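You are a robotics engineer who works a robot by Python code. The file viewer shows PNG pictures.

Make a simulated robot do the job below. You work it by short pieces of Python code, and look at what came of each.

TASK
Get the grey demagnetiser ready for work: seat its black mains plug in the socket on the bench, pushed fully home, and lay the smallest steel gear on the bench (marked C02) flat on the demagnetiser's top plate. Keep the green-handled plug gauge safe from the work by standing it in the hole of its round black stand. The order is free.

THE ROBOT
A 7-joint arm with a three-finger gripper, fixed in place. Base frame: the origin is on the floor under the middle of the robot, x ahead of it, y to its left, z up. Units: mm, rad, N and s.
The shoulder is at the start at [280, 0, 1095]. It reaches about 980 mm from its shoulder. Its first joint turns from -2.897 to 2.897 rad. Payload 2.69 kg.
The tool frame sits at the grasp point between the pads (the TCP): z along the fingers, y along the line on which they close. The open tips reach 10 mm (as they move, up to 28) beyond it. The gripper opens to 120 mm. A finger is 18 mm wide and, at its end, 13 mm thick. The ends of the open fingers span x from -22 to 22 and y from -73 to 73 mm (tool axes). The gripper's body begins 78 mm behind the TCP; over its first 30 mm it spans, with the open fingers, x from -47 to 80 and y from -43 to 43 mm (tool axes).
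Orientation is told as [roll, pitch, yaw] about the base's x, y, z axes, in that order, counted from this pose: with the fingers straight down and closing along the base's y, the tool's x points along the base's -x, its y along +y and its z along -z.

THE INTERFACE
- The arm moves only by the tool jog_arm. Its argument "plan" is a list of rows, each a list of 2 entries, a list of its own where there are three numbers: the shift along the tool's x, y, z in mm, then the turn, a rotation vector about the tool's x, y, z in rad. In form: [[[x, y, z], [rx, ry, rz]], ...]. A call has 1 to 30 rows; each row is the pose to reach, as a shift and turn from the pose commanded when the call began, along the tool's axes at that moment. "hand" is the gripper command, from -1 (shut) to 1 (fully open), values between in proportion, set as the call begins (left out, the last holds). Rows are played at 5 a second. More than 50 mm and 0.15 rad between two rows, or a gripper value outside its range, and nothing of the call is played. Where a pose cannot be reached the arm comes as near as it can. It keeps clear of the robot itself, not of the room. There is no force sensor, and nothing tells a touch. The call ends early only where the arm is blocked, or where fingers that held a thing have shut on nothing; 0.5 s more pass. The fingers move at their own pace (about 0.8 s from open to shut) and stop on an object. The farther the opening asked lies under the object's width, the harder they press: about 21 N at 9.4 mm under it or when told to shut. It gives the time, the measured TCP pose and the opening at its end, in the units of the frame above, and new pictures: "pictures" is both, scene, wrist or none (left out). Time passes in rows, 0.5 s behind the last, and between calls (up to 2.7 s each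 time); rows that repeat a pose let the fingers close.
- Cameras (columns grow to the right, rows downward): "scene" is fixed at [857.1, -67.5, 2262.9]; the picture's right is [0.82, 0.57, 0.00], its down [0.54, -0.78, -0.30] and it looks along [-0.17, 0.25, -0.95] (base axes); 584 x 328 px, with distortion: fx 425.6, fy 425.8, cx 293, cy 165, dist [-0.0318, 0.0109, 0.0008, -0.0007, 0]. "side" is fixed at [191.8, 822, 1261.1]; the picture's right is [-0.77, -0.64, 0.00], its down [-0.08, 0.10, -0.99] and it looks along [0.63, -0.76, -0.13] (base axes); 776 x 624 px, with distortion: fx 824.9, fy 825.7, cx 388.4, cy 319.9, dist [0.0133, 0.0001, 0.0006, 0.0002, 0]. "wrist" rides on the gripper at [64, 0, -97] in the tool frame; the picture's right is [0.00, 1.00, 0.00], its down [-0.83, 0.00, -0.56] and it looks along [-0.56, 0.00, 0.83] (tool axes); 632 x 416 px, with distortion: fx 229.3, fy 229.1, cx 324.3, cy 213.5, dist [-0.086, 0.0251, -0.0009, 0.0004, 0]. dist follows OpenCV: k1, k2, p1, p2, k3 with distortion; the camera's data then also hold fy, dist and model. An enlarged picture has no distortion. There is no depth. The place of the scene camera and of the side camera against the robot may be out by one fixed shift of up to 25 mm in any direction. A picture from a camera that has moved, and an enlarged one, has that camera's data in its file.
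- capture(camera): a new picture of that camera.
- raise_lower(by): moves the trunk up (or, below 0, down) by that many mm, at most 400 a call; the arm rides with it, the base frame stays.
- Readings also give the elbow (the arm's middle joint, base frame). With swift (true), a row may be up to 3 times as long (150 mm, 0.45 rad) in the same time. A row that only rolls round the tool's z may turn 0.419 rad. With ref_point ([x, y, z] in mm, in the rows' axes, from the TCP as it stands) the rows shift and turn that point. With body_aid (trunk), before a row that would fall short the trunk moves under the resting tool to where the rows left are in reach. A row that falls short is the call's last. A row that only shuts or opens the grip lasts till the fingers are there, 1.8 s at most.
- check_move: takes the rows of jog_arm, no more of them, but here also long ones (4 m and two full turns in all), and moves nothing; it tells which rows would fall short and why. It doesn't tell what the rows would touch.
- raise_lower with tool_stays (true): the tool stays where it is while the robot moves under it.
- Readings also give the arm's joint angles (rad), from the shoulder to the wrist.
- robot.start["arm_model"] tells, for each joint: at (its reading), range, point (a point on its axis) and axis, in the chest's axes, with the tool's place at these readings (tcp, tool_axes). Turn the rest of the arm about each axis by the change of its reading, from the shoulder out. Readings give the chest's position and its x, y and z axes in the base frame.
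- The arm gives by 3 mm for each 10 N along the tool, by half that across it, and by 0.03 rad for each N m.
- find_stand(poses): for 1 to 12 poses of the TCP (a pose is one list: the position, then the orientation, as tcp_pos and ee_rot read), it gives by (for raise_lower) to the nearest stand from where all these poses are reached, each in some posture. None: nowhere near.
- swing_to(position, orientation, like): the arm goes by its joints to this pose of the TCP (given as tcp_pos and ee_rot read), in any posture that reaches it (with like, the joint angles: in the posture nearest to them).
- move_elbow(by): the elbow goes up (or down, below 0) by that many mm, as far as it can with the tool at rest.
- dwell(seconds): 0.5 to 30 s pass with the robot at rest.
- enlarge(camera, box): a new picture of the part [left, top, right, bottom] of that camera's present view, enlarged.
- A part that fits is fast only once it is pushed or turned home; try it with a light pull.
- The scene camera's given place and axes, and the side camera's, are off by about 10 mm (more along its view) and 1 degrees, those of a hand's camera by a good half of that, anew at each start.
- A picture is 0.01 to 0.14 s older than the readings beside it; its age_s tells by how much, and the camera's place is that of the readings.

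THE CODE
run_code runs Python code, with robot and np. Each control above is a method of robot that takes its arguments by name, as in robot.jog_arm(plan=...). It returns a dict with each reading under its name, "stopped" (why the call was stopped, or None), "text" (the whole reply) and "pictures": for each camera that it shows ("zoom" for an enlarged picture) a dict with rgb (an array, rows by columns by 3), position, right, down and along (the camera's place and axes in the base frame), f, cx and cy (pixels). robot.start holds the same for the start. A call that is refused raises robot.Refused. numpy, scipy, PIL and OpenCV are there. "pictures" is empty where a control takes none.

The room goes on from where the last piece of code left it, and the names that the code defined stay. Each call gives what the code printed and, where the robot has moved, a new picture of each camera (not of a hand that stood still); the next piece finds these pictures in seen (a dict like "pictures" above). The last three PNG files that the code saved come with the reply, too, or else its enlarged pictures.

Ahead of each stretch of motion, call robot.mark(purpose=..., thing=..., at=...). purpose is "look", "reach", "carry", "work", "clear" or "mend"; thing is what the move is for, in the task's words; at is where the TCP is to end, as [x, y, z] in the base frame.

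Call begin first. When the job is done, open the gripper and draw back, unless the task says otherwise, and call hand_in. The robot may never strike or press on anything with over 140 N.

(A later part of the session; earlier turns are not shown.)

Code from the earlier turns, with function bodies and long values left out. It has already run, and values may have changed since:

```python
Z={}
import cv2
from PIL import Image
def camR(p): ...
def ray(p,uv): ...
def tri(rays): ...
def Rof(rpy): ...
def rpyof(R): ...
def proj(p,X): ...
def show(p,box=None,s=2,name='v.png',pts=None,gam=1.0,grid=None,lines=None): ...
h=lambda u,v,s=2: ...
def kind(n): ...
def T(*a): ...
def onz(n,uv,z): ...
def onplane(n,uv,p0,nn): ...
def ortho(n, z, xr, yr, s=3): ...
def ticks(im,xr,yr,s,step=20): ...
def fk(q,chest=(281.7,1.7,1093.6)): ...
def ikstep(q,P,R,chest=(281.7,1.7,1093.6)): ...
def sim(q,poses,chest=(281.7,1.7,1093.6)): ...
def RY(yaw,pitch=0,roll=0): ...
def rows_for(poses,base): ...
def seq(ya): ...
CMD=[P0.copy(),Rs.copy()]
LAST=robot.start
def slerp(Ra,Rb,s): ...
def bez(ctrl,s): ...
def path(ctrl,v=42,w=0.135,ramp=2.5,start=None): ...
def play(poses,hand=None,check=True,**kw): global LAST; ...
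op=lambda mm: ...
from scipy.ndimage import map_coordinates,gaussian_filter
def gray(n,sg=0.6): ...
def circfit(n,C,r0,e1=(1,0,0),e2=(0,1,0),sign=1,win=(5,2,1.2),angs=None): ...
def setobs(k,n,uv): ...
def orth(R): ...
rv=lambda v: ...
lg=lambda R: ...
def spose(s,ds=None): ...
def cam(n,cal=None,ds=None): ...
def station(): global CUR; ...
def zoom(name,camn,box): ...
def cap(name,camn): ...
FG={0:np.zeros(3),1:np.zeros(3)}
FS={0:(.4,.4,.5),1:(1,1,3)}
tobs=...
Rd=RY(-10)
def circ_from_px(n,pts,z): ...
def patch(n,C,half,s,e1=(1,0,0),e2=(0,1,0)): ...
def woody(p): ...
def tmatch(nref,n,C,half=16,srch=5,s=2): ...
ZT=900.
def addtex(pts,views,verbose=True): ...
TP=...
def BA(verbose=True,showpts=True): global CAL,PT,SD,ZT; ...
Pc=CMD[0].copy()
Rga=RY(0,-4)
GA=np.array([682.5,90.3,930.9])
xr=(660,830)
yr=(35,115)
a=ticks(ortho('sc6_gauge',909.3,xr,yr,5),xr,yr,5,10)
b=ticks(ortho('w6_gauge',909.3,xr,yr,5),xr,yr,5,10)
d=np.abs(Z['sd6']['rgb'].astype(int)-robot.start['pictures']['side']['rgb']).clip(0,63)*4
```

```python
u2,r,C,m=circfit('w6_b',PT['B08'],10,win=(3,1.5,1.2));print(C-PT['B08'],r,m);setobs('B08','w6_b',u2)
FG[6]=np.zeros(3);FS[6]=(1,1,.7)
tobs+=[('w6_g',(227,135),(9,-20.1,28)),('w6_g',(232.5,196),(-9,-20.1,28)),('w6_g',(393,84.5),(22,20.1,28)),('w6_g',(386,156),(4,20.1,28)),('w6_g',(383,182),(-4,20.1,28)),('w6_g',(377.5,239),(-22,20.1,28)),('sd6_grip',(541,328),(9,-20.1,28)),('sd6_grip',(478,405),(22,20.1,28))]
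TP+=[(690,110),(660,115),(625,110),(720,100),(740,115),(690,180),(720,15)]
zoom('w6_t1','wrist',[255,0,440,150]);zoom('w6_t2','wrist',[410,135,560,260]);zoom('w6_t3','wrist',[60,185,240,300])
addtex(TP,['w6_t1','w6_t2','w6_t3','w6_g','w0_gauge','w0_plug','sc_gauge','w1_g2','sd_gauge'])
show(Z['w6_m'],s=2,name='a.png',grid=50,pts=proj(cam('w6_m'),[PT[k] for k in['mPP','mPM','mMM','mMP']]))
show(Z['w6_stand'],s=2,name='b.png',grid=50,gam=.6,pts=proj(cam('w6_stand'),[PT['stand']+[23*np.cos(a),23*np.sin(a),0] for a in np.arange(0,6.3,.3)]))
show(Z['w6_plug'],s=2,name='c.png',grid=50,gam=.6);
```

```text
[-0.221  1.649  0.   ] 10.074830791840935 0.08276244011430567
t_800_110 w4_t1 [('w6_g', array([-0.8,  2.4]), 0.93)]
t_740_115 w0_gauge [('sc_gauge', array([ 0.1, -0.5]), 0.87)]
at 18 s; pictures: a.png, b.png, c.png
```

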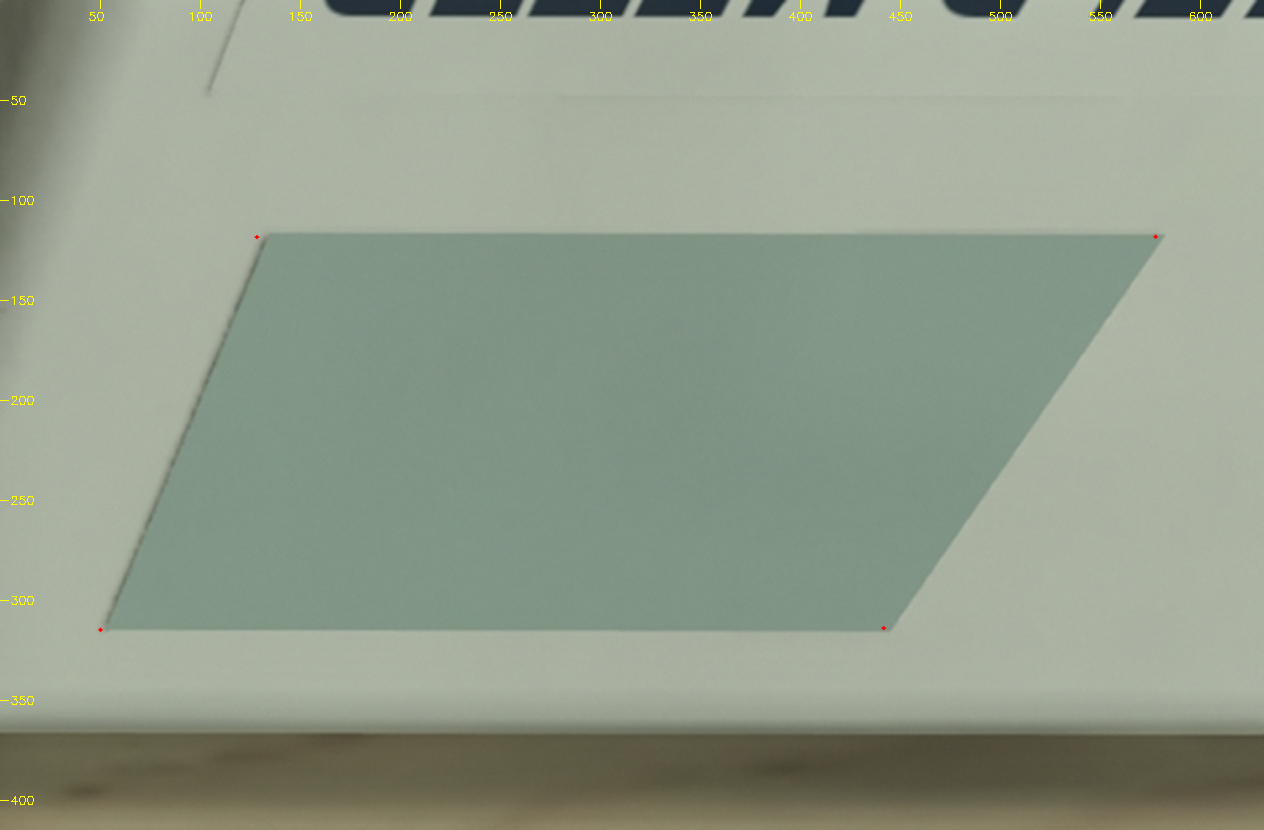

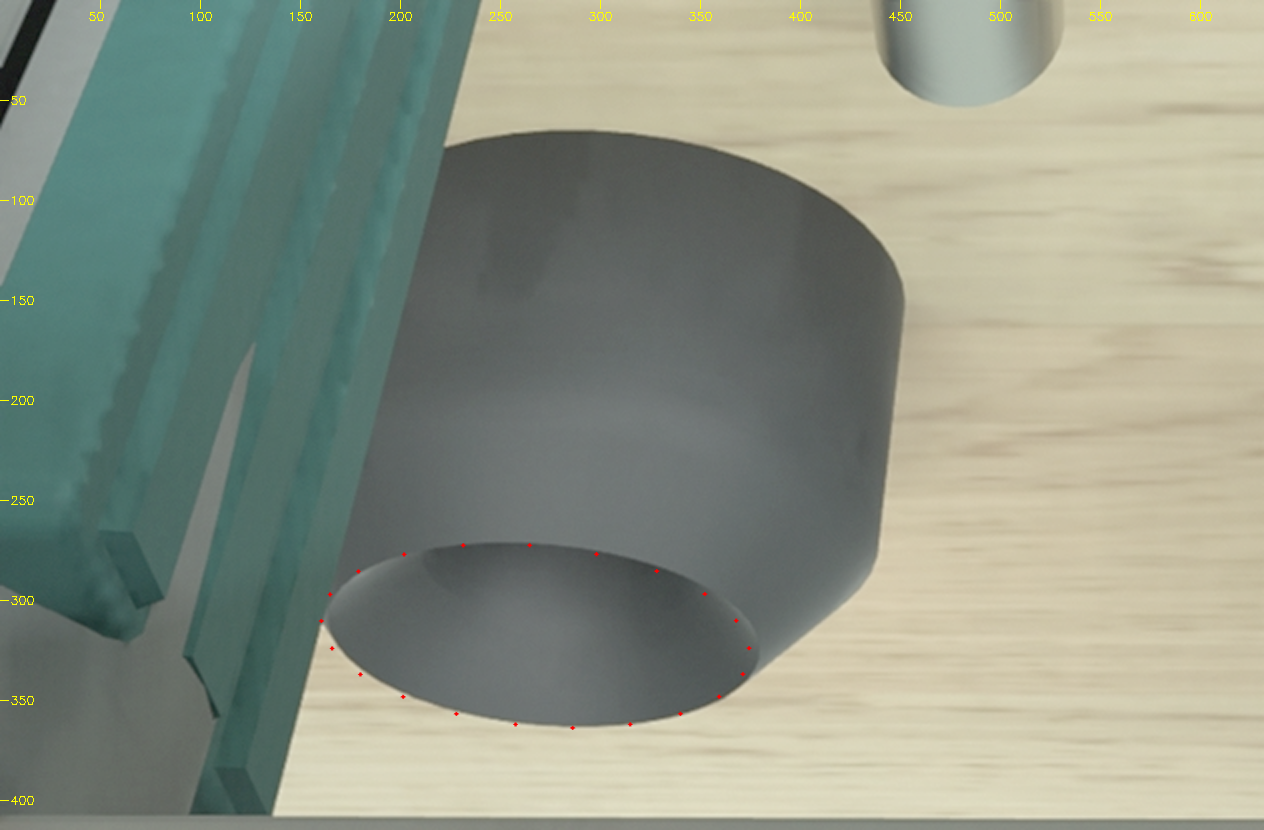

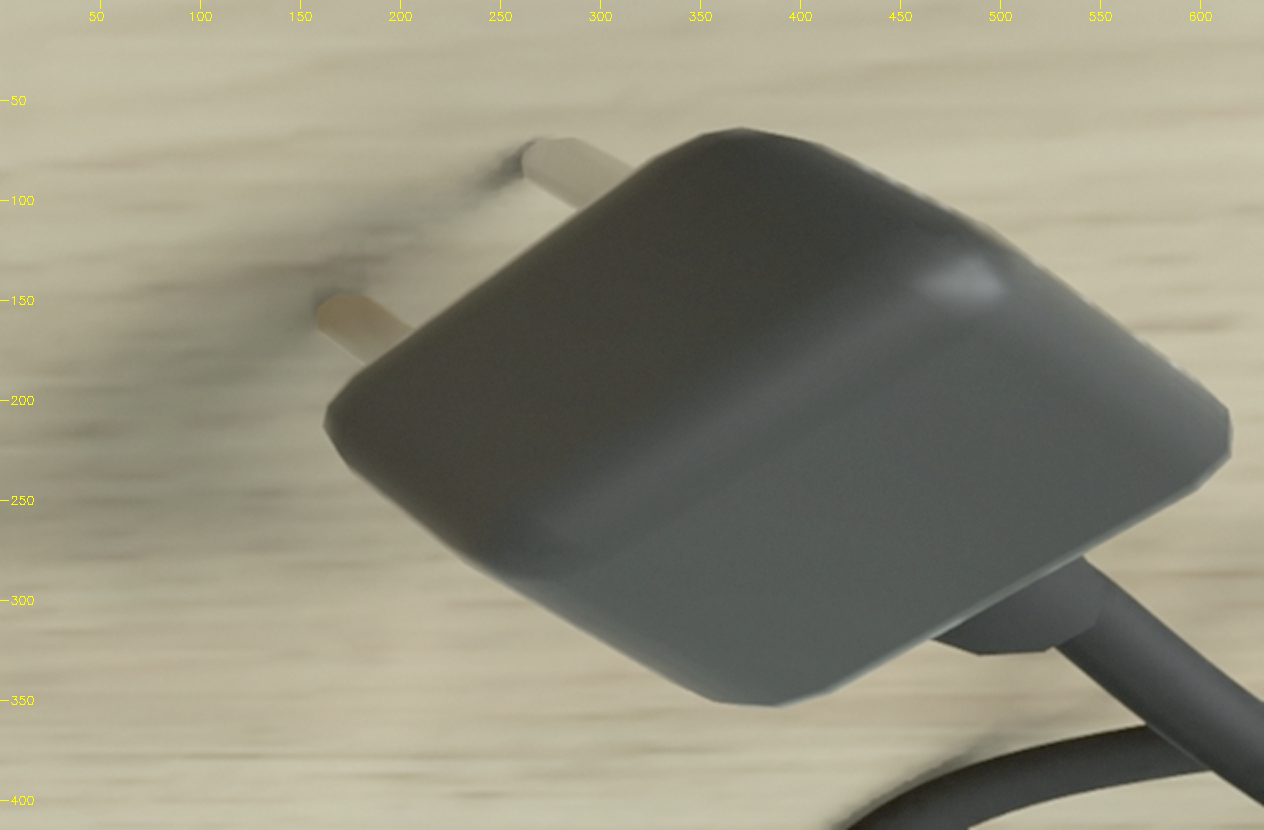

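```python
setobs('mMM','w6_m',h(269,234));setobs('mMP','w6_m',h(1165,235));setobs('mPP','w6_m',h(890,631));setobs('mPM','w6_m',h(106,629))
setobs('stand','w6_stand',circ_from_px('w6_stand',[h(*u) for u in [(326,618),(420,551),(510,542),(660,566),(759,655),(700,708),(580,726),(450,706),(370,672)]],939))
def woody(p): return ((p[...,0]-p[...,2]>15)&(p[...,0]>85)&(p[...,0]>=p[...,1]-8)).mean()>.985
addtex(TP,['w6_t1','w6_t2','w6_t3','w6_g','w0_gauge','w0_plug','sc_gauge','w1_g2','sd_gauge'])
BA()
print(spose(6)[0],rpyof(spose(6)[1]))
zt=ZT+9.3
for n,pts in [('w6_gauge',[(700,77),(780,76.3)])]:pass
xr=(695,835);yr=(45,90)
a=ticks(ortho('sc6_gauge',zt,xr,yr,6),xr,yr,6,10);b=ticks(ortho('w6_gauge',zt,xr,yr,6),xr,yr,6,10);c=ticks(ortho('sd6_gauge',zt,xr,yr,6),xr,yr,6,10)
Image.fromarray(np.hstack([a,b,c])).save('a.png')
```

```text
w6_stand [887.737  18.895 939.   ] 22.94759173172277 0.4693324003256123
dFM sc_dem [ 2.699 -3.143]
sd_grip0 (9, -60, 10) [-1.091 -0.9  ]
sc_grip0 (-9, -60, 10) [0.155 1.451]
sc_grip0 (-22, 60, 10) [-0.562  1.328]
sd6_grip (9, -20.1, 28) [-0.807  0.056]
[[ -1.019   3.383   5.283   0.006  -0.001  -0.003]
 [-13.966   9.609 -11.673   0.01   -0.001   0.   ]
 [  6.375   2.214 -12.91   -0.006   0.003   0.004]] 64.67344822427066 448 183
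[[0.377 0.348 0.469 0.002 0.001 0.001]
 [1.268 1.213 1.053 0.001 0.001 0.001]
 [3.839 2.731 1.903 0.003 0.003 0.001]]
DS {0: array([-0.341, -0.861, -0.123,  0.001, -0.001, -0.001]), 1: array([ 0.334,  0.408, -0.662,  0.   , -0.   ,  0.001]), 2: array([0.075, 1.273, 0.568, 0.   , 0.   , 0.001]), 3: array([-0.125, -0.121,  0.054,  0.   , -0.   ,  0.001]), 4: array([ 0.062,  0.674, -0.853, -0.   ,  0.   ,  0.001]), 5: array([ 0.062,  0.252, -0.248, -0.   , -0.   ,  0.001]), 6: array([-0.006, -0.808,  0.247, -0.   ,  0.   ,  0.   ])}
FG {0: array([-0.467,  0.459, -0.168]), 1: array([-0.837,  0.533,  0.964]), 6: array([-0.314,  0.127,  0.22 ])}
table 899.5374602220659
holeP [741.3 509.6 999.1] [0.7 0.7 0.7]
holeM [740.9 490.7 999.2] [0.7 0.7 0.7]
A14 [554.2   7.3 923.1] [0.4 0.5 0.6]
C02 [553.5 -81.7 923.1] [0.4 0.5 0.6]
B07 [ 559.7 -169.5  923.1] [0.6 0.7 0.6]
B08 [642.2  10.5 923. ] [0.4 0.5 0.6]
A15 [643.6 -80.4 923.1] [0.5 0.7 0.6]
screw1 [777.7 446.6 901.6] [0.8 0.8 1. ]
dFP [834.2 305.7 984.7] [0.5 0.6 0.7]
dBP [945.5 305.7 984.8] [0.7 0.8 0.7]
dBM [945.7 154.1 984.7] [0.7 0.7 0.7]
dFM [834.3 154.6 984.7] [0.5 0.6 0.7]
dSF [833.9 230.3 984.9] [0.5 0.6 0.7]
dSB [945.2 229.9 985.1] [0.7 0.7 0.9]
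mPP [650.8 228.  927.5] [0.4 0.5 0.6]
mPM [650.9 172.4 927.5] [0.4 0.5 0.6]
mMM [627.  172.3 927.6] [0.4 0.5 0.6]
mMP [627.  228.1 927.6] [0.4 0.5 0.6]
stand [888.8  18.  938.8] [0.6 0.6 0.7]
gear4 [ 889.3  230.5 1019. ] [0.6 0.7 0.7]
[681.494  91.592 959.047] [-0.    -0.068 -0.002]
at 18 s; pictures: a.png
```

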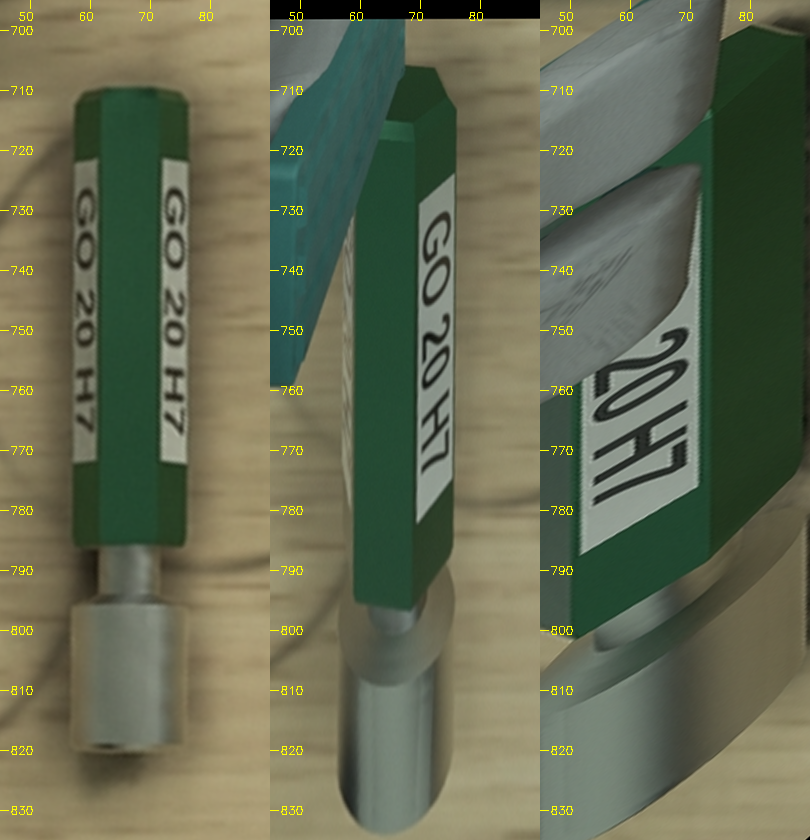

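```python
CMD[0]=spose(6)[0].copy()
Rga=RY(-0.3,-2);GA=np.array([735.,66.8,929.8])
robot.mark(purpose='reach',thing='green-handled plug gauge',at=GA.tolist())
ps=path([((715,90,967),Rga),((735,65,968),Rga),(GA+[0,0,28],Rga),(GA,Rga)],v=19,ramp=2.5)
print([p.round().tolist() for p,r in ps])
play(ps)
station();zoom('w7_g','wrist',[225,110,435,290]);zoom('sd7_grip','side',[365,465,495,555]);
```

```text
[[687.0, 91.0, 960.0], [699.0, 88.0, 963.0], [715.0, 81.0, 964.0], [729.0, 72.0, 961.0], [735.0, 67.0, 945.0], [735.0, 67.0, 934.0], [735.0, 67.0, 930.0]]
7 rows; stopped None t 19.4 tcp [734.6, 66.4, 931.7] [-0.001, -0.038, -0.002] open 40.3 
 q [-0.63, 0.548, -0.606, 2.033, 0.494, 0.665, -0.291] elbow [476.0, 116.7, 1411.4] chest [282.4, 1.3, 1092.6] 
 meas-cmd [-0.4 -0.4  1.9] [-0.001 -0.003  0.003]
at 19 s; pictures: scene, wrist, side, 097_zoom.png, 098_zoom.png
```

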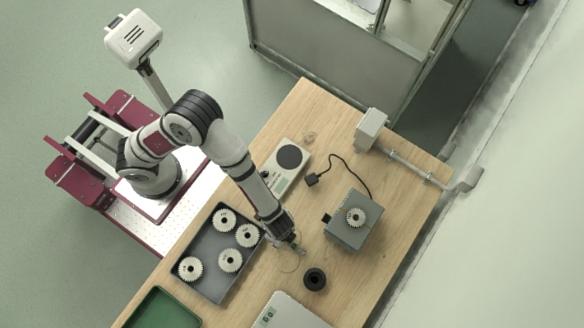

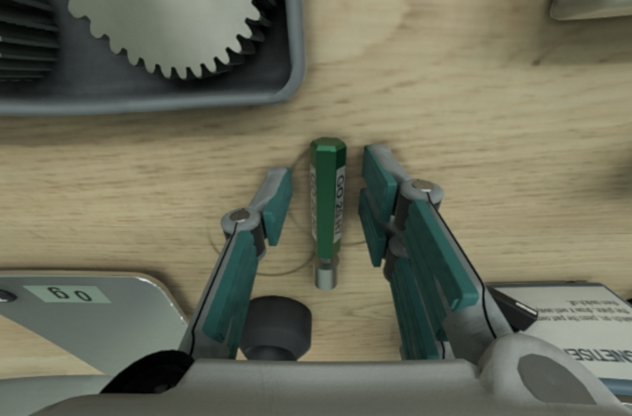

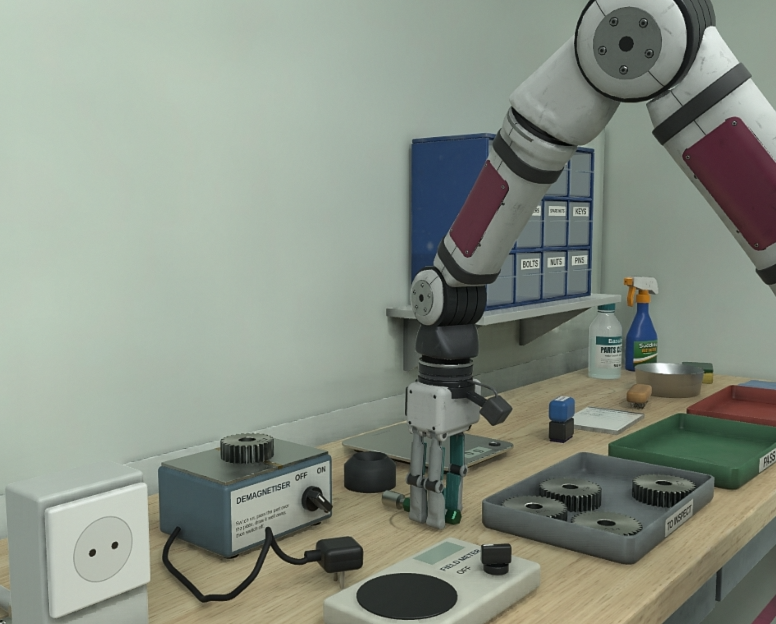

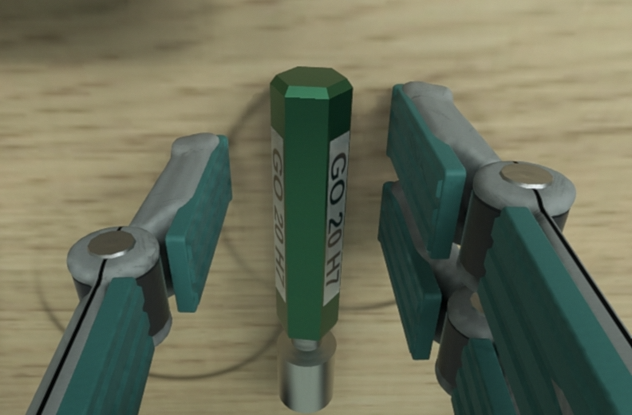

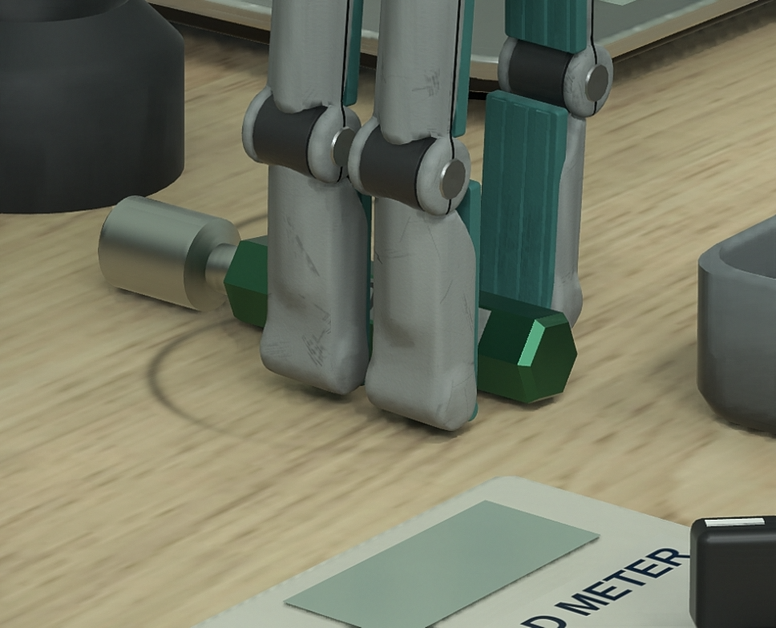

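```python
print('tip',T(('sd7_grip',(478,420)),('w7_g',(393,84.5))), onplane('sd7_grip',(478,420),(0,86.7,0),np.array([0,1,0])), onplane('sd6_grip',(478,405),(0,111.9,0),np.array([0,1,0])))
print('handle end centre',T(('sd7_grip',(554,358)),('w7_g',(311.5,77))))
setobs('gEnd','sd7_grip',(554,358));setobs('gEnd','w7_g',(311.5,76.7))
FG[7]=FG[6].copy();FS[7]=FS[6]
tobs+=[('w7_g',uv,t) for n,uv,t in tobs if n=='w6_g']+[('sd7_grip',(478,420),(22,20.1,28))]
zoom('w7_t1','wrist',[400,60,632,280]);zoom('w7_t2','wrist',[20,110,290,280]);zoom('w7_t3','wrist',[300,0,560,150])
def woody(p): return ((p[...,0]-p[...,2]>12)&(p[...,0]>70)&(p[...,0]>=p[...,1]-8)).mean()>.985
def tmatch(nref,n,C,half=16,srch=4,s=2):
    a=patch(nref,C,half,s);b=patch(n,C,half+srch,s)
    if a is None or b is None or not woody(a) or not woody(b[srch*s:-srch*s,srch*s:-srch*s]):return None
    f=lambda p:(gaussian_filter(p.mean(2),1.3)-gaussian_filter(p.mean(2),7)).astype(np.float32)
    m=cv2.matchTemplate(f(b),f(a),cv2.TM_CCOEFF_NORMED);i,j=np.unravel_index(m.argmax(),m.shape)
    if m[i,j]<.8 or min(i,j)<1 or i>=m.shape[0]-1 or j>=m.shape[1]-1:return None
    g=np.array([m[i+1,j]-m[i-1,j],m[i,j+1]-m[i,j-1]])/2;xy=(m[i+1,j+1]+m[i-1,j-1]-m[i+1,j-1]-m[i-1,j+1])/4
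    Hh=np.array([[m[i+1,j]+m[i-1,j]-2*m[i,j],xy],[xy,m[i,j+1]+m[i,j-1]-2*m[i,j]]])
    if np.linalg.eigvalsh(-Hh)[0]<.004:return None
    d=(np.array([i,j])-np.linalg.solve(Hh,g))/s-srch
    return proj(cam(n),np.array(C)+[d[0],d[1],0])[0],d,m[i,j]
TP+=[(730,-20),(750,0),(730,160),(690,135),(740,180),(765,-30)]
addtex(TP,['w7_t1','w7_t2','w7_t3','w6_t1','w6_t2','w6_t3','w0_gauge','w0_plug','sc_gauge','sd_gauge'])
BA(showpts=False);print(spose(7)[0],PT['gEnd'])
```

```text
tip (array([714.1,  86.8, 901.6]), array([0.05, 0.05])) [714.142  86.7   901.503] [661.242 111.9   928.837]
handle end centre (array([709.9,  67.2, 909.3]), array([0.13, 0.13]))
t_840_100 w0_gauge [('sd_gauge', array([0. , 0.9]), 0.98)]
t_720_135 w0_gauge [('w7_t1', array([-0.4,  0.7]), 0.84)]
t_750_200 w0_plug [('w7_t1', array([-0.2,  0. ]), 0.94)]
t_690_180 w7_t1 [('w0_gauge', array([ 0.7, -0.6]), 0.87)]
t_720_15 w7_t2 [('sc_gauge', array([0.4, 0. ]), 0.82)]
t_730_-20 w7_t2 [('w6_t3', array([ 0.5, -0.1]), 0.8), ('w0_gauge', array([0.2, 0.2]), 0.86), ('sc_gauge', array([0.4, 0.1]), 0.88)]
t_750_0 w0_gauge [('sc_gauge', array([0.2, 0. ]), 0.95), ('sd_gauge', array([0.1, 0.7]), 0.94)]
t_730_160 w7_t1 [('w0_gauge', array([ 0.3, -0.2]), 0.97), ('sd_gauge', array([0.4, 0.4]), 0.98)]
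t_690_135 w7_t1 [('w0_gauge', array([ 0.2, -0.2]), 0.91)]
t_740_180 w7_t1 [('w0_gauge', array([ 0.3, -0.2]), 0.94)]
t_765_-30 w7_t2 [('w6_t3', array([ 0.4, -0.2]), 0.94), ('w0_gauge', array([0.2, 0.3]), 0.96), ('sc_gauge', array([0.4, 0.4]), 0.97), ('sd_gauge', array([0.2, 0.6]), 0.94)]
dSB sd_dem [-0.676 -2.519]
dBP w0_dem [-2.553 -0.548]
dFM sc_dem [ 2.695 -3.129]
sd_grip0 (9, -60, 10) [-1.058 -0.895]
sc_grip0 (-9, -60, 10) [0.225 1.56 ]
sc_grip0 (-22, 60, 10) [-0.418  1.422]
sd6_grip (9, -20.1, 28) [-0.863  0.154]
[[ -1.085   3.407   5.174   0.006  -0.001  -0.003]
 [-13.995   9.43  -11.596   0.01   -0.001   0.   ]
 [  5.892   2.353 -12.913  -0.006   0.003   0.004]] 71.74017557469065 541 219
[[0.351 0.32  0.428 0.002 0.001 0.001]
 [1.247 1.187 1.011 0.001 0.001 0.001]
 [3.79  2.706 1.848 0.002 0.002 0.001]]
DS {0: array([-0.358, -0.903, -0.135,  0.001, -0.001, -0.001]), 1: array([ 0.33 ,  0.441, -0.615,  0.   , -0.   ,  0.001]), 2: array([0.094, 1.322, 0.594, 0.   , 0.   , 0.001]), 3: array([-0.125, -0.121,  0.054,  0.   , -0.   ,  0.001]), 4: array([-0.055,  0.738, -0.841, -0.   ,  0.   ,  0.001]), 5: array([ 0.062,  0.252, -0.248, -0.   , -0.   ,  0.001]), 6: array([-0.017, -0.75 ,  0.22 ,  0.   ,  0.   ,  0.   ]), 7: array([ 0.51 , -0.004, -0.344,  0.   ,  0.   ,  0.   ])}
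FG {0: array([-0.48 ,  0.491, -0.234]), 1: array([-0.843,  0.546,  0.888]), 6: array([-0.323,  0.13 ,  0.133]), 7: array([-0.27 ,  0.15 ,  0.215])}
table 899.6339562165642
[735.11   66.396 931.356] [710.107  67.09  909.435]
at 19 s; pictures: 100_zoom.png, 101_zoom.png, 102_zoom.png
```

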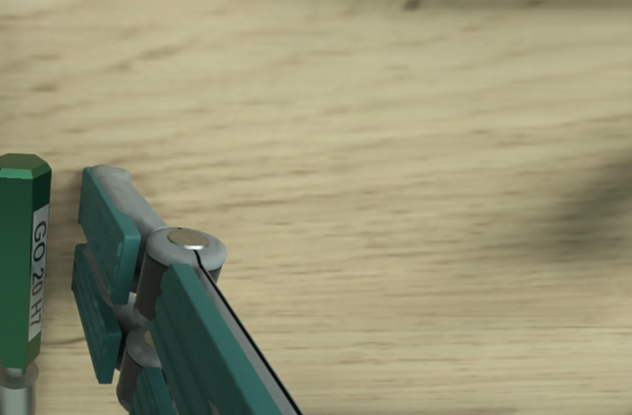

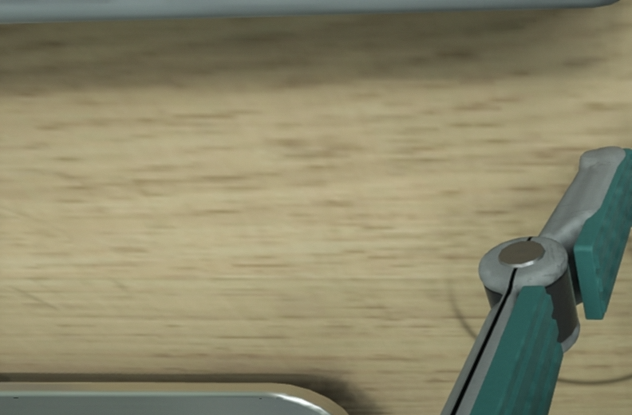

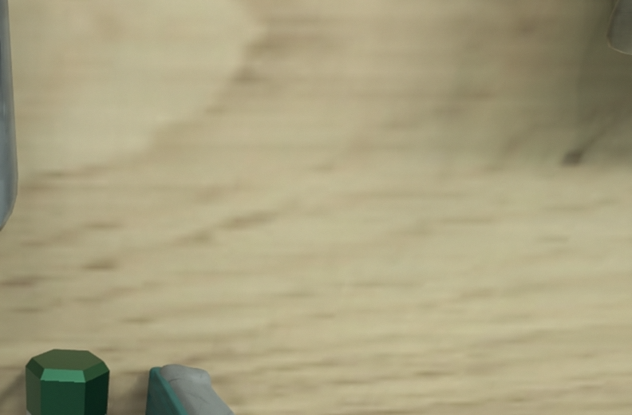

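```python
play([tuple(CMD)]*2,hand=-1,check=False)
station();zoom('w8_g','wrist',[225,120,435,300]);zoom('sd8_grip','side',[365,465,495,555]);
```

```text
2 rows; stopped None t 20.4 tcp [735.5, 67.3, 930.9] [-0.001, -0.038, -0.002] open 19.0 
 q [-0.628, 0.55, -0.606, 2.033, 0.494, 0.665, -0.291] elbow [481.6, 118.3, 1412.5] chest [282.4, 1.3, 1092.5] 
 meas-cmd [0.5 0.5 1.1] [-0.001 -0.003  0.003]
at 20 s; pictures: scene, wrist, side, 105_zoom.png, 106_zoom.png
```

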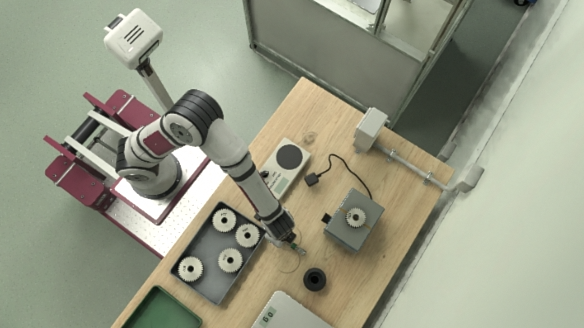

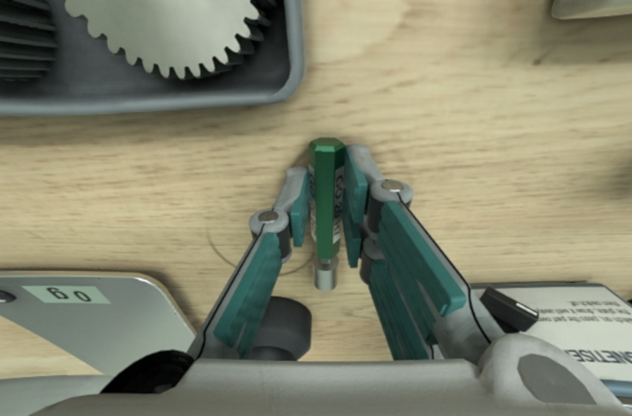

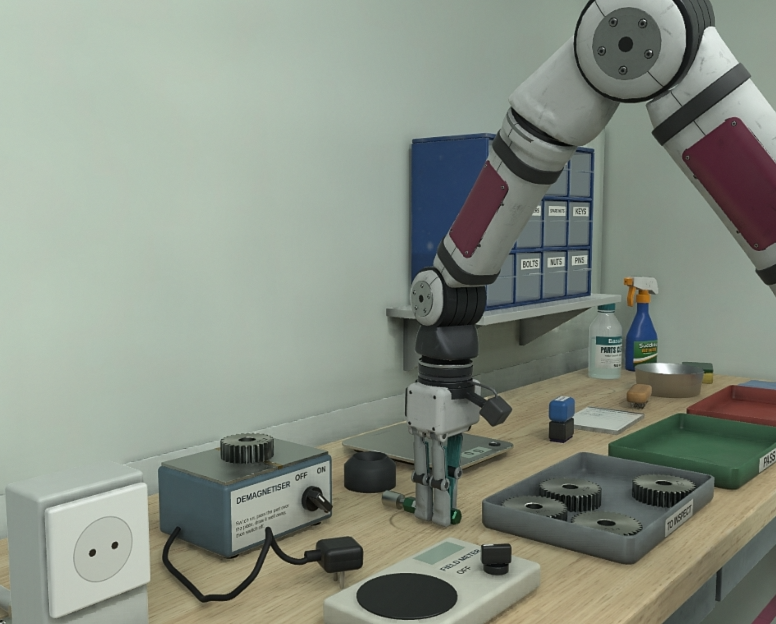

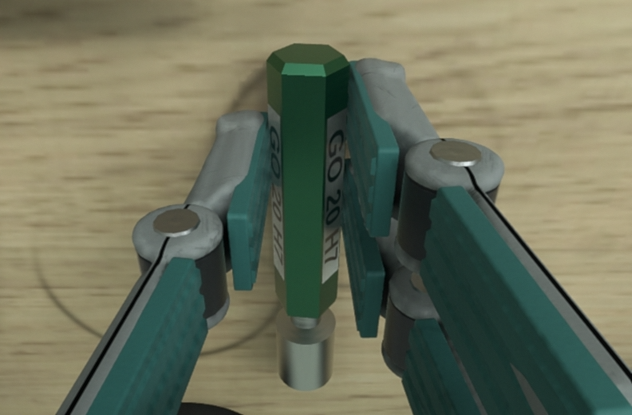

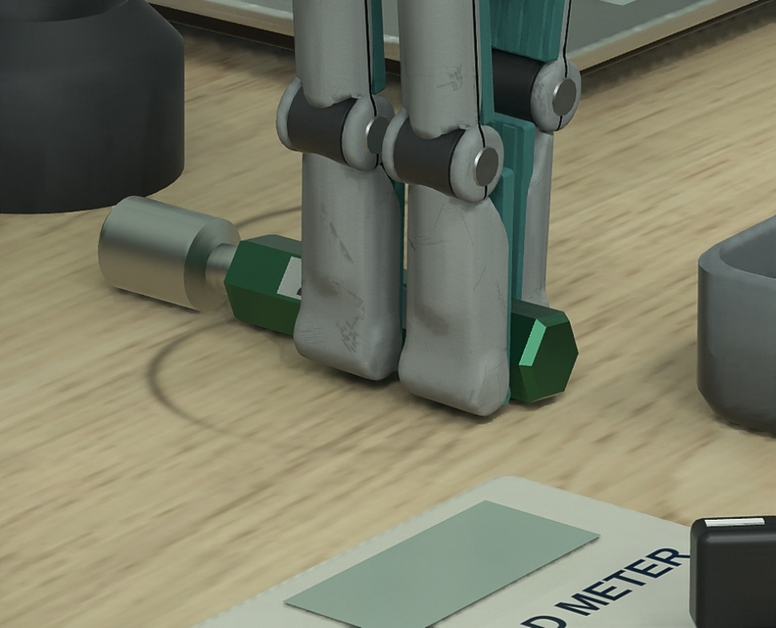

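```python
Pg=np.array([735.2,66.8,931.2]);Rg=spose(7)[1]
gH=Rg.T@(np.array([820.3,66.6,909.6])-Pg);gE=Rg.T@(np.array([710.1,67.0,909.4])-Pg);print(gH,gE)
def align(R,vt,vw):
    a=R@vt/np.linalg.norm(vt);c=np.cross(a,vw);return rv(c/np.linalg.norm(c)*np.arctan2(np.linalg.norm(c),a@vw))@R
Rst=align(RY(154,88),gH-gE,np.array([0,0,-1.]));print(rpyof(Rst))
S=PT['stand'].copy();Pst=S+[0,0,14]-Rst@gH;print(Pst)
CMD[0]=Pg.copy()
up=[(Pg+[0,0,z],Rga) for z in (7,24)]
ps=up+path([(Pg+[0,0,90],slerp(Rga,RY(75,25),.25)),((790,55,1070),RY(80,30)),(Pst+[-12,6,30],RY(140,70)),(Pst,Rst)],start=up[-1],ramp=2.2)
q=np.array(LAST['joint angles'])
for P,R in ps:
    q,e=ikstep(q,P,R);pts=fk(q)[2]
    print(P.round(),'head',(P+R@gH).round(),'box',(P+R@[-47,0,-100]).round(),'cam',(P+R@[85,0,-100]).round(),'wrist',pts[5].round(),'elb',pts[3].round(),q.round(2))
print(len(ps),robot.check_move(plan=rows_for(ps,CMD))['text'])
```

```text
[-84.226  -0.045  24.793] [25.904  0.178 20.838]
[0.056 1.535 2.744]
[ 869.227   27.756 1037.933]
[735.  67. 938.] head [820.  66. 916.] box [ 779.   67. 1040.] cam [ 647.   67. 1035.] wrist [ 727.   67. 1173.] elb [ 479.  119. 1415.] [-0.63  0.54 -0.61  2.03  0.49  0.68 -0.28]
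[735.  67. 955.] head [820.  66. 933.] box [ 779.   67. 1057.] cam [ 647.   67. 1052.] wrist [ 727.   67. 1190.] elb [ 469.  117. 1422.] [-0.66  0.51 -0.64  2.02  0.46  0.71 -0.26]
[736.  67. 963.] head [820.  70. 940.] box [ 780.   70. 1064.] cam [ 649.   64. 1062.] wrist [ 731.   69. 1199.] elb [ 466.  116. 1423.] [-0.66  0.51 -0.65  2.    0.42  0.75 -0.27]
[738.  66. 978.] head [821.  77. 952.] box [ 785.   77. 1077.] cam [ 654.   58. 1079.] wrist [ 740.   75. 1213.] elb [ 464.  117. 1424.] [-0.67  0.5  -0.65  1.95  0.36  0.82 -0.31]
[742.  65. 991.] head [822.  85. 961.] box [ 791.   86. 1088.] cam [ 664.   51. 1096.] wrist [ 751.   84. 1226.] elb [ 465.  119. 1423.] [-0.68  0.51 -0.65  1.9   0.28  0.9  -0.36]
[ 746.   64. 1002.] head [823.  92. 968.] box [ 796.   95. 1096.] cam [ 675.   46. 1110.] wrist [ 762.   95. 1235.] elb [ 467.  122. 1421.] [-0.68  0.52 -0.64  1.85  0.21  0.96 -0.42]
[ 752.   63. 1011.] head [823.  98. 973.] box [ 801.  104. 1101.] cam [ 686.   42. 1123.] wrist [ 771.  107. 1241.] elb [ 469.  127. 1418.] [-0.69  0.53 -0.64  1.8   0.15  1.01 -0.49]
[ 758.   61. 1019.] head [823. 102. 977.] box [ 804.  113. 1105.] cam [ 698.   39. 1134.] wrist [ 778.  121. 1246.] elb [ 471.  132. 1414.] [-0.7   0.55 -0.63  1.76  0.08  1.05 -0.55]
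[ 764.   60. 1026.] head [822. 105. 979.] box [ 806.  121. 1107.] cam [ 710.   38. 1144.] wrist [ 783.  134. 1248.] elb [ 473.  138. 1411.] [-0.71  0.56 -0.63  1.72  0.01  1.08 -0.61]
[ 770.   58. 1032.] head [822. 107. 981.] box [ 806.  129. 1108.] cam [ 722.   38. 1152.] wrist [ 785.  148. 1249.] elb [ 474.  144. 1408.] [-0.73  0.57 -0.62  1.7  -0.06  1.1  -0.67]
[ 776.   57. 1037.] head [821. 108. 982.] box [ 806.  136. 1108.] cam [ 734.   39. 1160.] wrist [ 786.  162. 1247.] elb [ 474.  150. 1405.] [-0.75  0.58 -0.62  1.68 -0.13  1.1  -0.73]
[ 783.   55. 1042.] head [821. 107. 982.] box [ 805.  142. 1106.] cam [ 745.   41. 1166.] wrist [ 784.  175. 1244.] elb [ 472.  156. 1403.] [-0.77  0.59 -0.62  1.68 -0.21  1.1  -0.78]
[ 790.   53. 1046.] head [821. 105. 982.] box [ 802.  146. 1104.] cam [ 755.   43. 1172.] wrist [ 780.  186. 1239.] elb [ 470.  163. 1401.] [-0.8   0.6  -0.63  1.69 -0.29  1.08 -0.82]
[ 796.   51. 1049.] head [821. 101. 981.] box [ 799.  149. 1100.] cam [ 764.   47. 1176.] wrist [ 773.  196. 1233.] elb [ 466.  170. 1399.] [-0.83  0.61 -0.64  1.7  -0.37  1.04 -0.86]
[ 803.   49. 1052.] head [822.  96. 980.] box [ 795.  150. 1095.] cam [ 772.   51. 1179.] wrist [ 765.  204. 1225.] elb [ 462.  177. 1398.] [-0.86  0.62 -0.65  1.73 -0.46  1.   -0.89]
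[ 810.   47. 1054.] head [824.  90. 979.] box [ 791.  150. 1090.] cam [ 779.   55. 1181.] wrist [ 755.  210. 1215.] elb [ 457.  184. 1396.] [-0.9   0.62 -0.67  1.76 -0.56  0.95 -0.9 ]
[ 817.   45. 1055.] head [826.  84. 977.] box [ 787.  148. 1083.] cam [ 785.   60. 1182.] wrist [ 744.  213. 1204.] elb [ 452.  193. 1394.] [-0.94  0.63 -0.7   1.8  -0.66  0.89 -0.9 ]
[ 824.   43. 1056.] head [830.  76. 975.] box [ 783.  144. 1076.] cam [ 789.   64. 1181.] wrist [ 732.  213. 1191.] elb [ 446.  202. 1391.] [-0.99  0.65 -0.74  1.85 -0.78  0.81 -0.88]
[ 831.   41. 1057.] head [834.  68. 973.] box [ 779.  138. 1068.] cam [ 792.   68. 1179.] wrist [ 720.  210. 1176.] elb [ 439.  215. 1386.] [-1.04  0.67 -0.8   1.91 -0.91  0.73 -0.83]
[ 838.   39. 1057.] head [840.  59. 971.] box [ 776.  130. 1059.] cam [ 794.   71. 1176.] wrist [ 707.  204. 1160.] elb [ 433.  232. 1376.] [-1.1   0.71 -0.87  1.96 -1.06  0.64 -0.75]
[ 845.   37. 1055.] head [848.  50. 969.] box [ 774.  121. 1049.] cam [ 795.   74. 1171.] wrist [ 695.  195. 1143.] elb [ 426.  257. 1358.] [-1.16  0.78 -0.97  2.02 -1.25  0.53 -0.6 ]
[ 852.   34. 1054.] head [856.  41. 966.] box [ 773.  110. 1038.] cam [ 794.   75. 1164.] wrist [ 683.  183. 1123.] elb [ 418.  291. 1324.] [-1.24  0.9  -1.09  2.08 -1.52  0.41 -0.34]
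[ 858.   32. 1050.] head [866.  32. 963.] box [ 773.   98. 1026.] cam [ 792.   75. 1155.] wrist [ 673.  168. 1102.] elb [ 417.  316. 1290.] [-1.26  1.01 -1.16  2.14 -1.94  0.39  0.09]
[ 864.   30. 1046.] head [877.  25. 959.] box [ 774.   85. 1012.] cam [ 788.   74. 1143.] wrist [ 664.  150. 1077.] elb [ 436.  306. 1291.] [-1.2   1.   -1.07  2.18 -2.2   0.59  0.29]
[ 868.   28. 1040.] head [885.  20. 955.] box [ 777.   76. 1000.] cam [ 784.   71. 1132.] wrist [ 659.  136. 1056.] elb [ 451.  305. 1280.] [-1.16  1.03 -1.03  2.21 -2.3   0.73  0.39]
[ 869.   28. 1038.] head [889.  18. 953.] box [778.  72. 995.] cam [ 782.   70. 1126.] wrist [ 658.  131. 1046.] elb [ 457.  306. 1273.] [-1.14  1.05 -1.01  2.22 -2.33  0.78  0.43]
26 every row is in reach
at 20 s; pictures: scene, wrist, side
```

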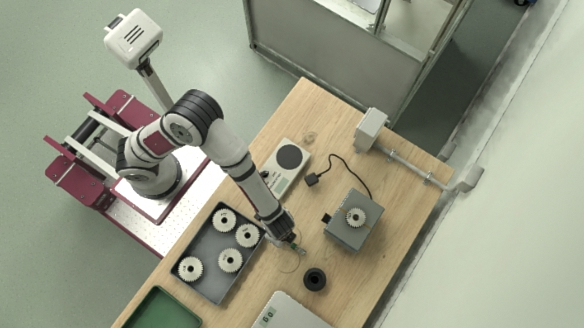

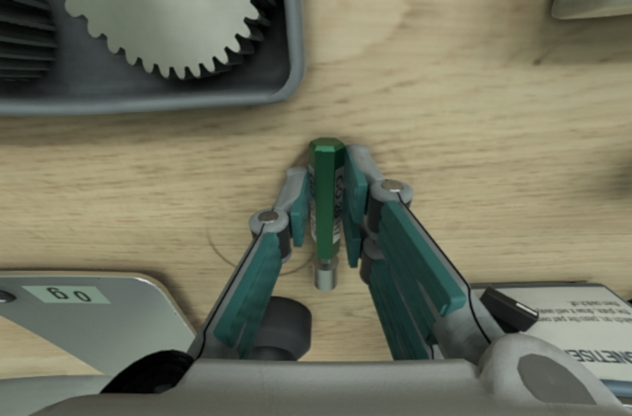

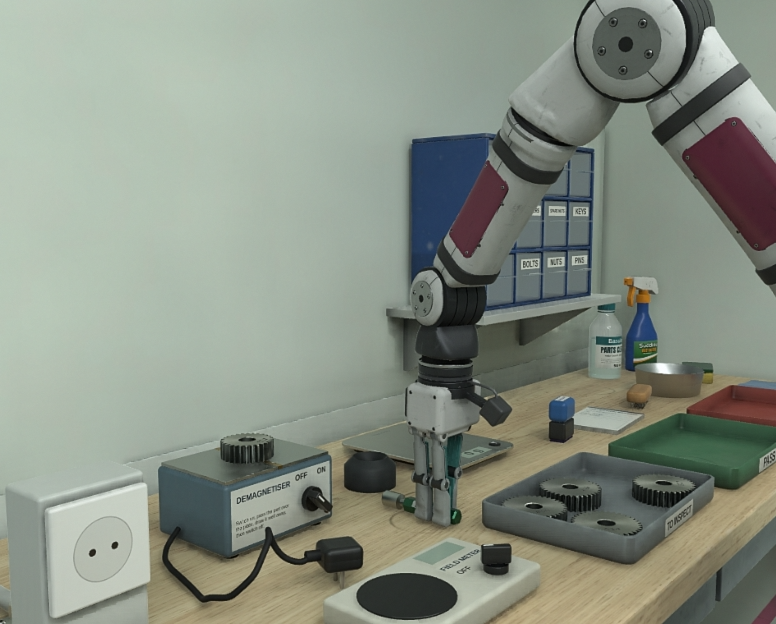

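```python
Rst=align(RY(150,88),gH-gE,np.array([0,0,-1.]));Pst=S+[0,0,15]-Rst@gH
ps=up+path([(Pg+[0,0,90],slerp(Rga,RY(70,45),.25)),((780,45,1080),RY(80,55)),(Pst+[-25,0,35],RY(128,80)),(Pst,Rst)],start=up[-1],ramp=2.2)
q=np.array(LAST['joint angles']);Q=[];ok=True
for P,R in ps:
    q,e=ikstep(q,P,R);pts=fk(q)[2];Q.append(q)
    hd=P+R@gH;bx=P+R@[-47,0,-100]
    print(P.round(),'head',hd.round(),'box',bx.round(),'wrist',pts[5].round(),q.round(2))
    ok&=hd[1]<125 and (bx[2]>1040 or bx[1]<125) and (pts[5][2]>1080 or pts[5][0]<730)
print(ok,len(ps))
if ok:
    robot.mark(purpose='carry',thing='green-handled plug gauge',at=(Pst-[0,0,48]).tolist())
    if play(ps):
        station();zoom('w9_g','wrist',[225,120,435,300]);zoom('sd9_grip','side',[310,370,470,500]);zoom('w9_s','wrist',[265,245,385,335])
```

```text
[735.  67. 938.] head [820.  66. 916.] box [ 779.   67. 1040.] wrist [ 727.   67. 1173.] [-0.63  0.54 -0.61  2.03  0.49  0.68 -0.28]
[735.  67. 955.] head [820.  66. 933.] box [ 779.   67. 1057.] wrist [ 727.   67. 1190.] [-0.66  0.51 -0.64  2.02  0.46  0.71 -0.26]
[735.  67. 963.] head [820.  69. 939.] box [ 781.   70. 1063.] wrist [ 733.   71. 1198.] [-0.67  0.51 -0.65  1.99  0.42  0.76 -0.26]
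[737.  66. 977.] head [820.  74. 948.] box [ 787.   77. 1074.] wrist [ 746.   80. 1211.] [-0.68  0.52 -0.66  1.93  0.34  0.86 -0.27]
[740.  65. 990.] head [819.  79. 956.] box [ 794.   86. 1083.] wrist [ 761.   93. 1222.] [-0.7   0.54 -0.67  1.86  0.26  0.96 -0.3 ]
[ 743.   63. 1000.] head [819.  84. 961.] box [ 801.   96. 1089.] wrist [ 774.  107. 1230.] [-0.71  0.57 -0.67  1.8   0.19  1.05 -0.34]
[ 747.   61. 1010.] head [818.  87. 965.] box [ 806.  105. 1093.] wrist [ 786.  123. 1234.] [-0.72  0.59 -0.67  1.74  0.12  1.12 -0.38]
[ 752.   60. 1018.] head [818.  89. 968.] box [ 810.  114. 1095.] wrist [ 795.  139. 1235.] [-0.73  0.62 -0.66  1.69  0.05  1.18 -0.43]
[ 757.   58. 1026.] head [817.  90. 970.] box [ 812.  123. 1096.] wrist [ 802.  156. 1235.] [-0.74  0.65 -0.66  1.64 -0.02  1.23 -0.49]
[ 762.   56. 1032.] head [816.  89. 971.] box [ 813.  131. 1095.] wrist [ 806.  172. 1232.] [-0.76  0.67 -0.66  1.61 -0.09  1.27 -0.54]
[ 767.   54. 1038.] head [815.  88. 973.] box [ 813.  138. 1093.] wrist [ 808.  188. 1227.] [-0.78  0.69 -0.66  1.59 -0.17  1.29 -0.6 ]
[ 773.   52. 1043.] head [814.  86. 974.] box [ 812.  144. 1091.] wrist [ 806.  202. 1221.] [-0.8   0.71 -0.66  1.58 -0.24  1.29 -0.65]
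[ 779.   50. 1048.] head [814.  83. 975.] box [ 810.  148. 1087.] wrist [ 802.  216. 1214.] [-0.83  0.72 -0.66  1.58 -0.32  1.29 -0.7 ]
[ 786.   48. 1052.] head [815.  79. 975.] box [ 807.  152. 1083.] wrist [ 796.  227. 1204.] [-0.85  0.74 -0.67  1.6  -0.4   1.27 -0.74]
[ 792.   46. 1056.] head [816.  73. 976.] box [ 803.  153. 1078.] wrist [ 788.  236. 1194.] [-0.88  0.75 -0.68  1.62 -0.49  1.23 -0.77]
[ 799.   43. 1058.] head [818.  68. 976.] box [ 799.  153. 1073.] wrist [ 777.  242. 1183.] [-0.92  0.75 -0.69  1.66 -0.58  1.19 -0.79]
[ 806.   41. 1060.] head [821.  61. 976.] box [ 795.  151. 1067.] wrist [ 765.  245. 1171.] [-0.95  0.76 -0.71  1.7  -0.67  1.13 -0.8 ]
[ 813.   39. 1062.] head [826.  55. 976.] box [ 790.  147. 1061.] wrist [ 752.  245. 1158.] [-0.99  0.77 -0.73  1.75 -0.77  1.06 -0.79]
[ 821.   37. 1062.] head [831.  48. 976.] box [ 786.  142. 1054.] wrist [ 738.  241. 1145.] [-1.03  0.78 -0.76  1.81 -0.89  0.98 -0.77]
[ 829.   35. 1062.] head [838.  41. 975.] box [ 783.  135. 1047.] wrist [ 723.  234. 1131.] [-1.07  0.8  -0.81  1.88 -1.01  0.9  -0.71]
[ 837.   34. 1061.] head [846.  35. 973.] box [ 780.  126. 1039.] wrist [ 709.  224. 1116.] [-1.11  0.84 -0.86  1.94 -1.16  0.81 -0.62]
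[ 845.   32. 1058.] head [855.  29. 971.] box [ 778.  116. 1030.] wrist [ 696.  209. 1101.] [-1.16  0.89 -0.93  2.01 -1.34  0.71 -0.48]
[ 853.   31. 1054.] head [865.  23. 967.] box [ 778.  104. 1020.] wrist [ 684.  191. 1085.] [-1.2   0.96 -1.01  2.07 -1.58  0.62 -0.25]
[ 862.   30. 1048.] head [877.  20. 962.] box [ 779.   92. 1009.] wrist [ 674.  170. 1067.] [-1.21  1.03 -1.05  2.13 -1.9   0.6   0.05]
[ 868.   29. 1042.] head [885.  18. 956.] box [ 781.   83. 1000.] wrist [ 668.  153. 1053.] [-1.17  1.05 -1.03  2.16 -2.11  0.68  0.24]
[ 870.   29. 1039.] head [889.  18. 954.] box [782.  80. 996.] wrist [ 666.  147. 1047.] [-1.16  1.05 -1.01  2.17 -2.18  0.73  0.3 ]
False 26
at 20 s; pictures: none, as the robot has not moved
```

```python
robot.mark(purpose='carry',thing='green-handled plug gauge',at=(Pst-[0,0,48]).tolist())
if play(ps):
    station();zoom('w9_g','wrist',[225,120,435,300]);zoom('sd9_grip','side',[310,370,470,500]);zoom('w9_s','wrist',[265,245,385,335])
```

```text
26 rows; stopped None t 26.6 tcp [870.5, 27.9, 1039.2] [-0.007, 1.538, 2.613] open 19.0 
 q [-1.122, 1.007, -0.963, 2.175, -2.171, 0.775, 0.258] elbow [459.4, 292.9, 1287.0] chest [280.9, 1.5, 1093.6] 
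 meas-cmd [ 0.552 -1.192  0.267] [ 0.    -0.004  0.002]
at 27 s; pictures: scene, wrist, side, 113_zoom.png, 114_zoom.png, 115_zoom.png
```

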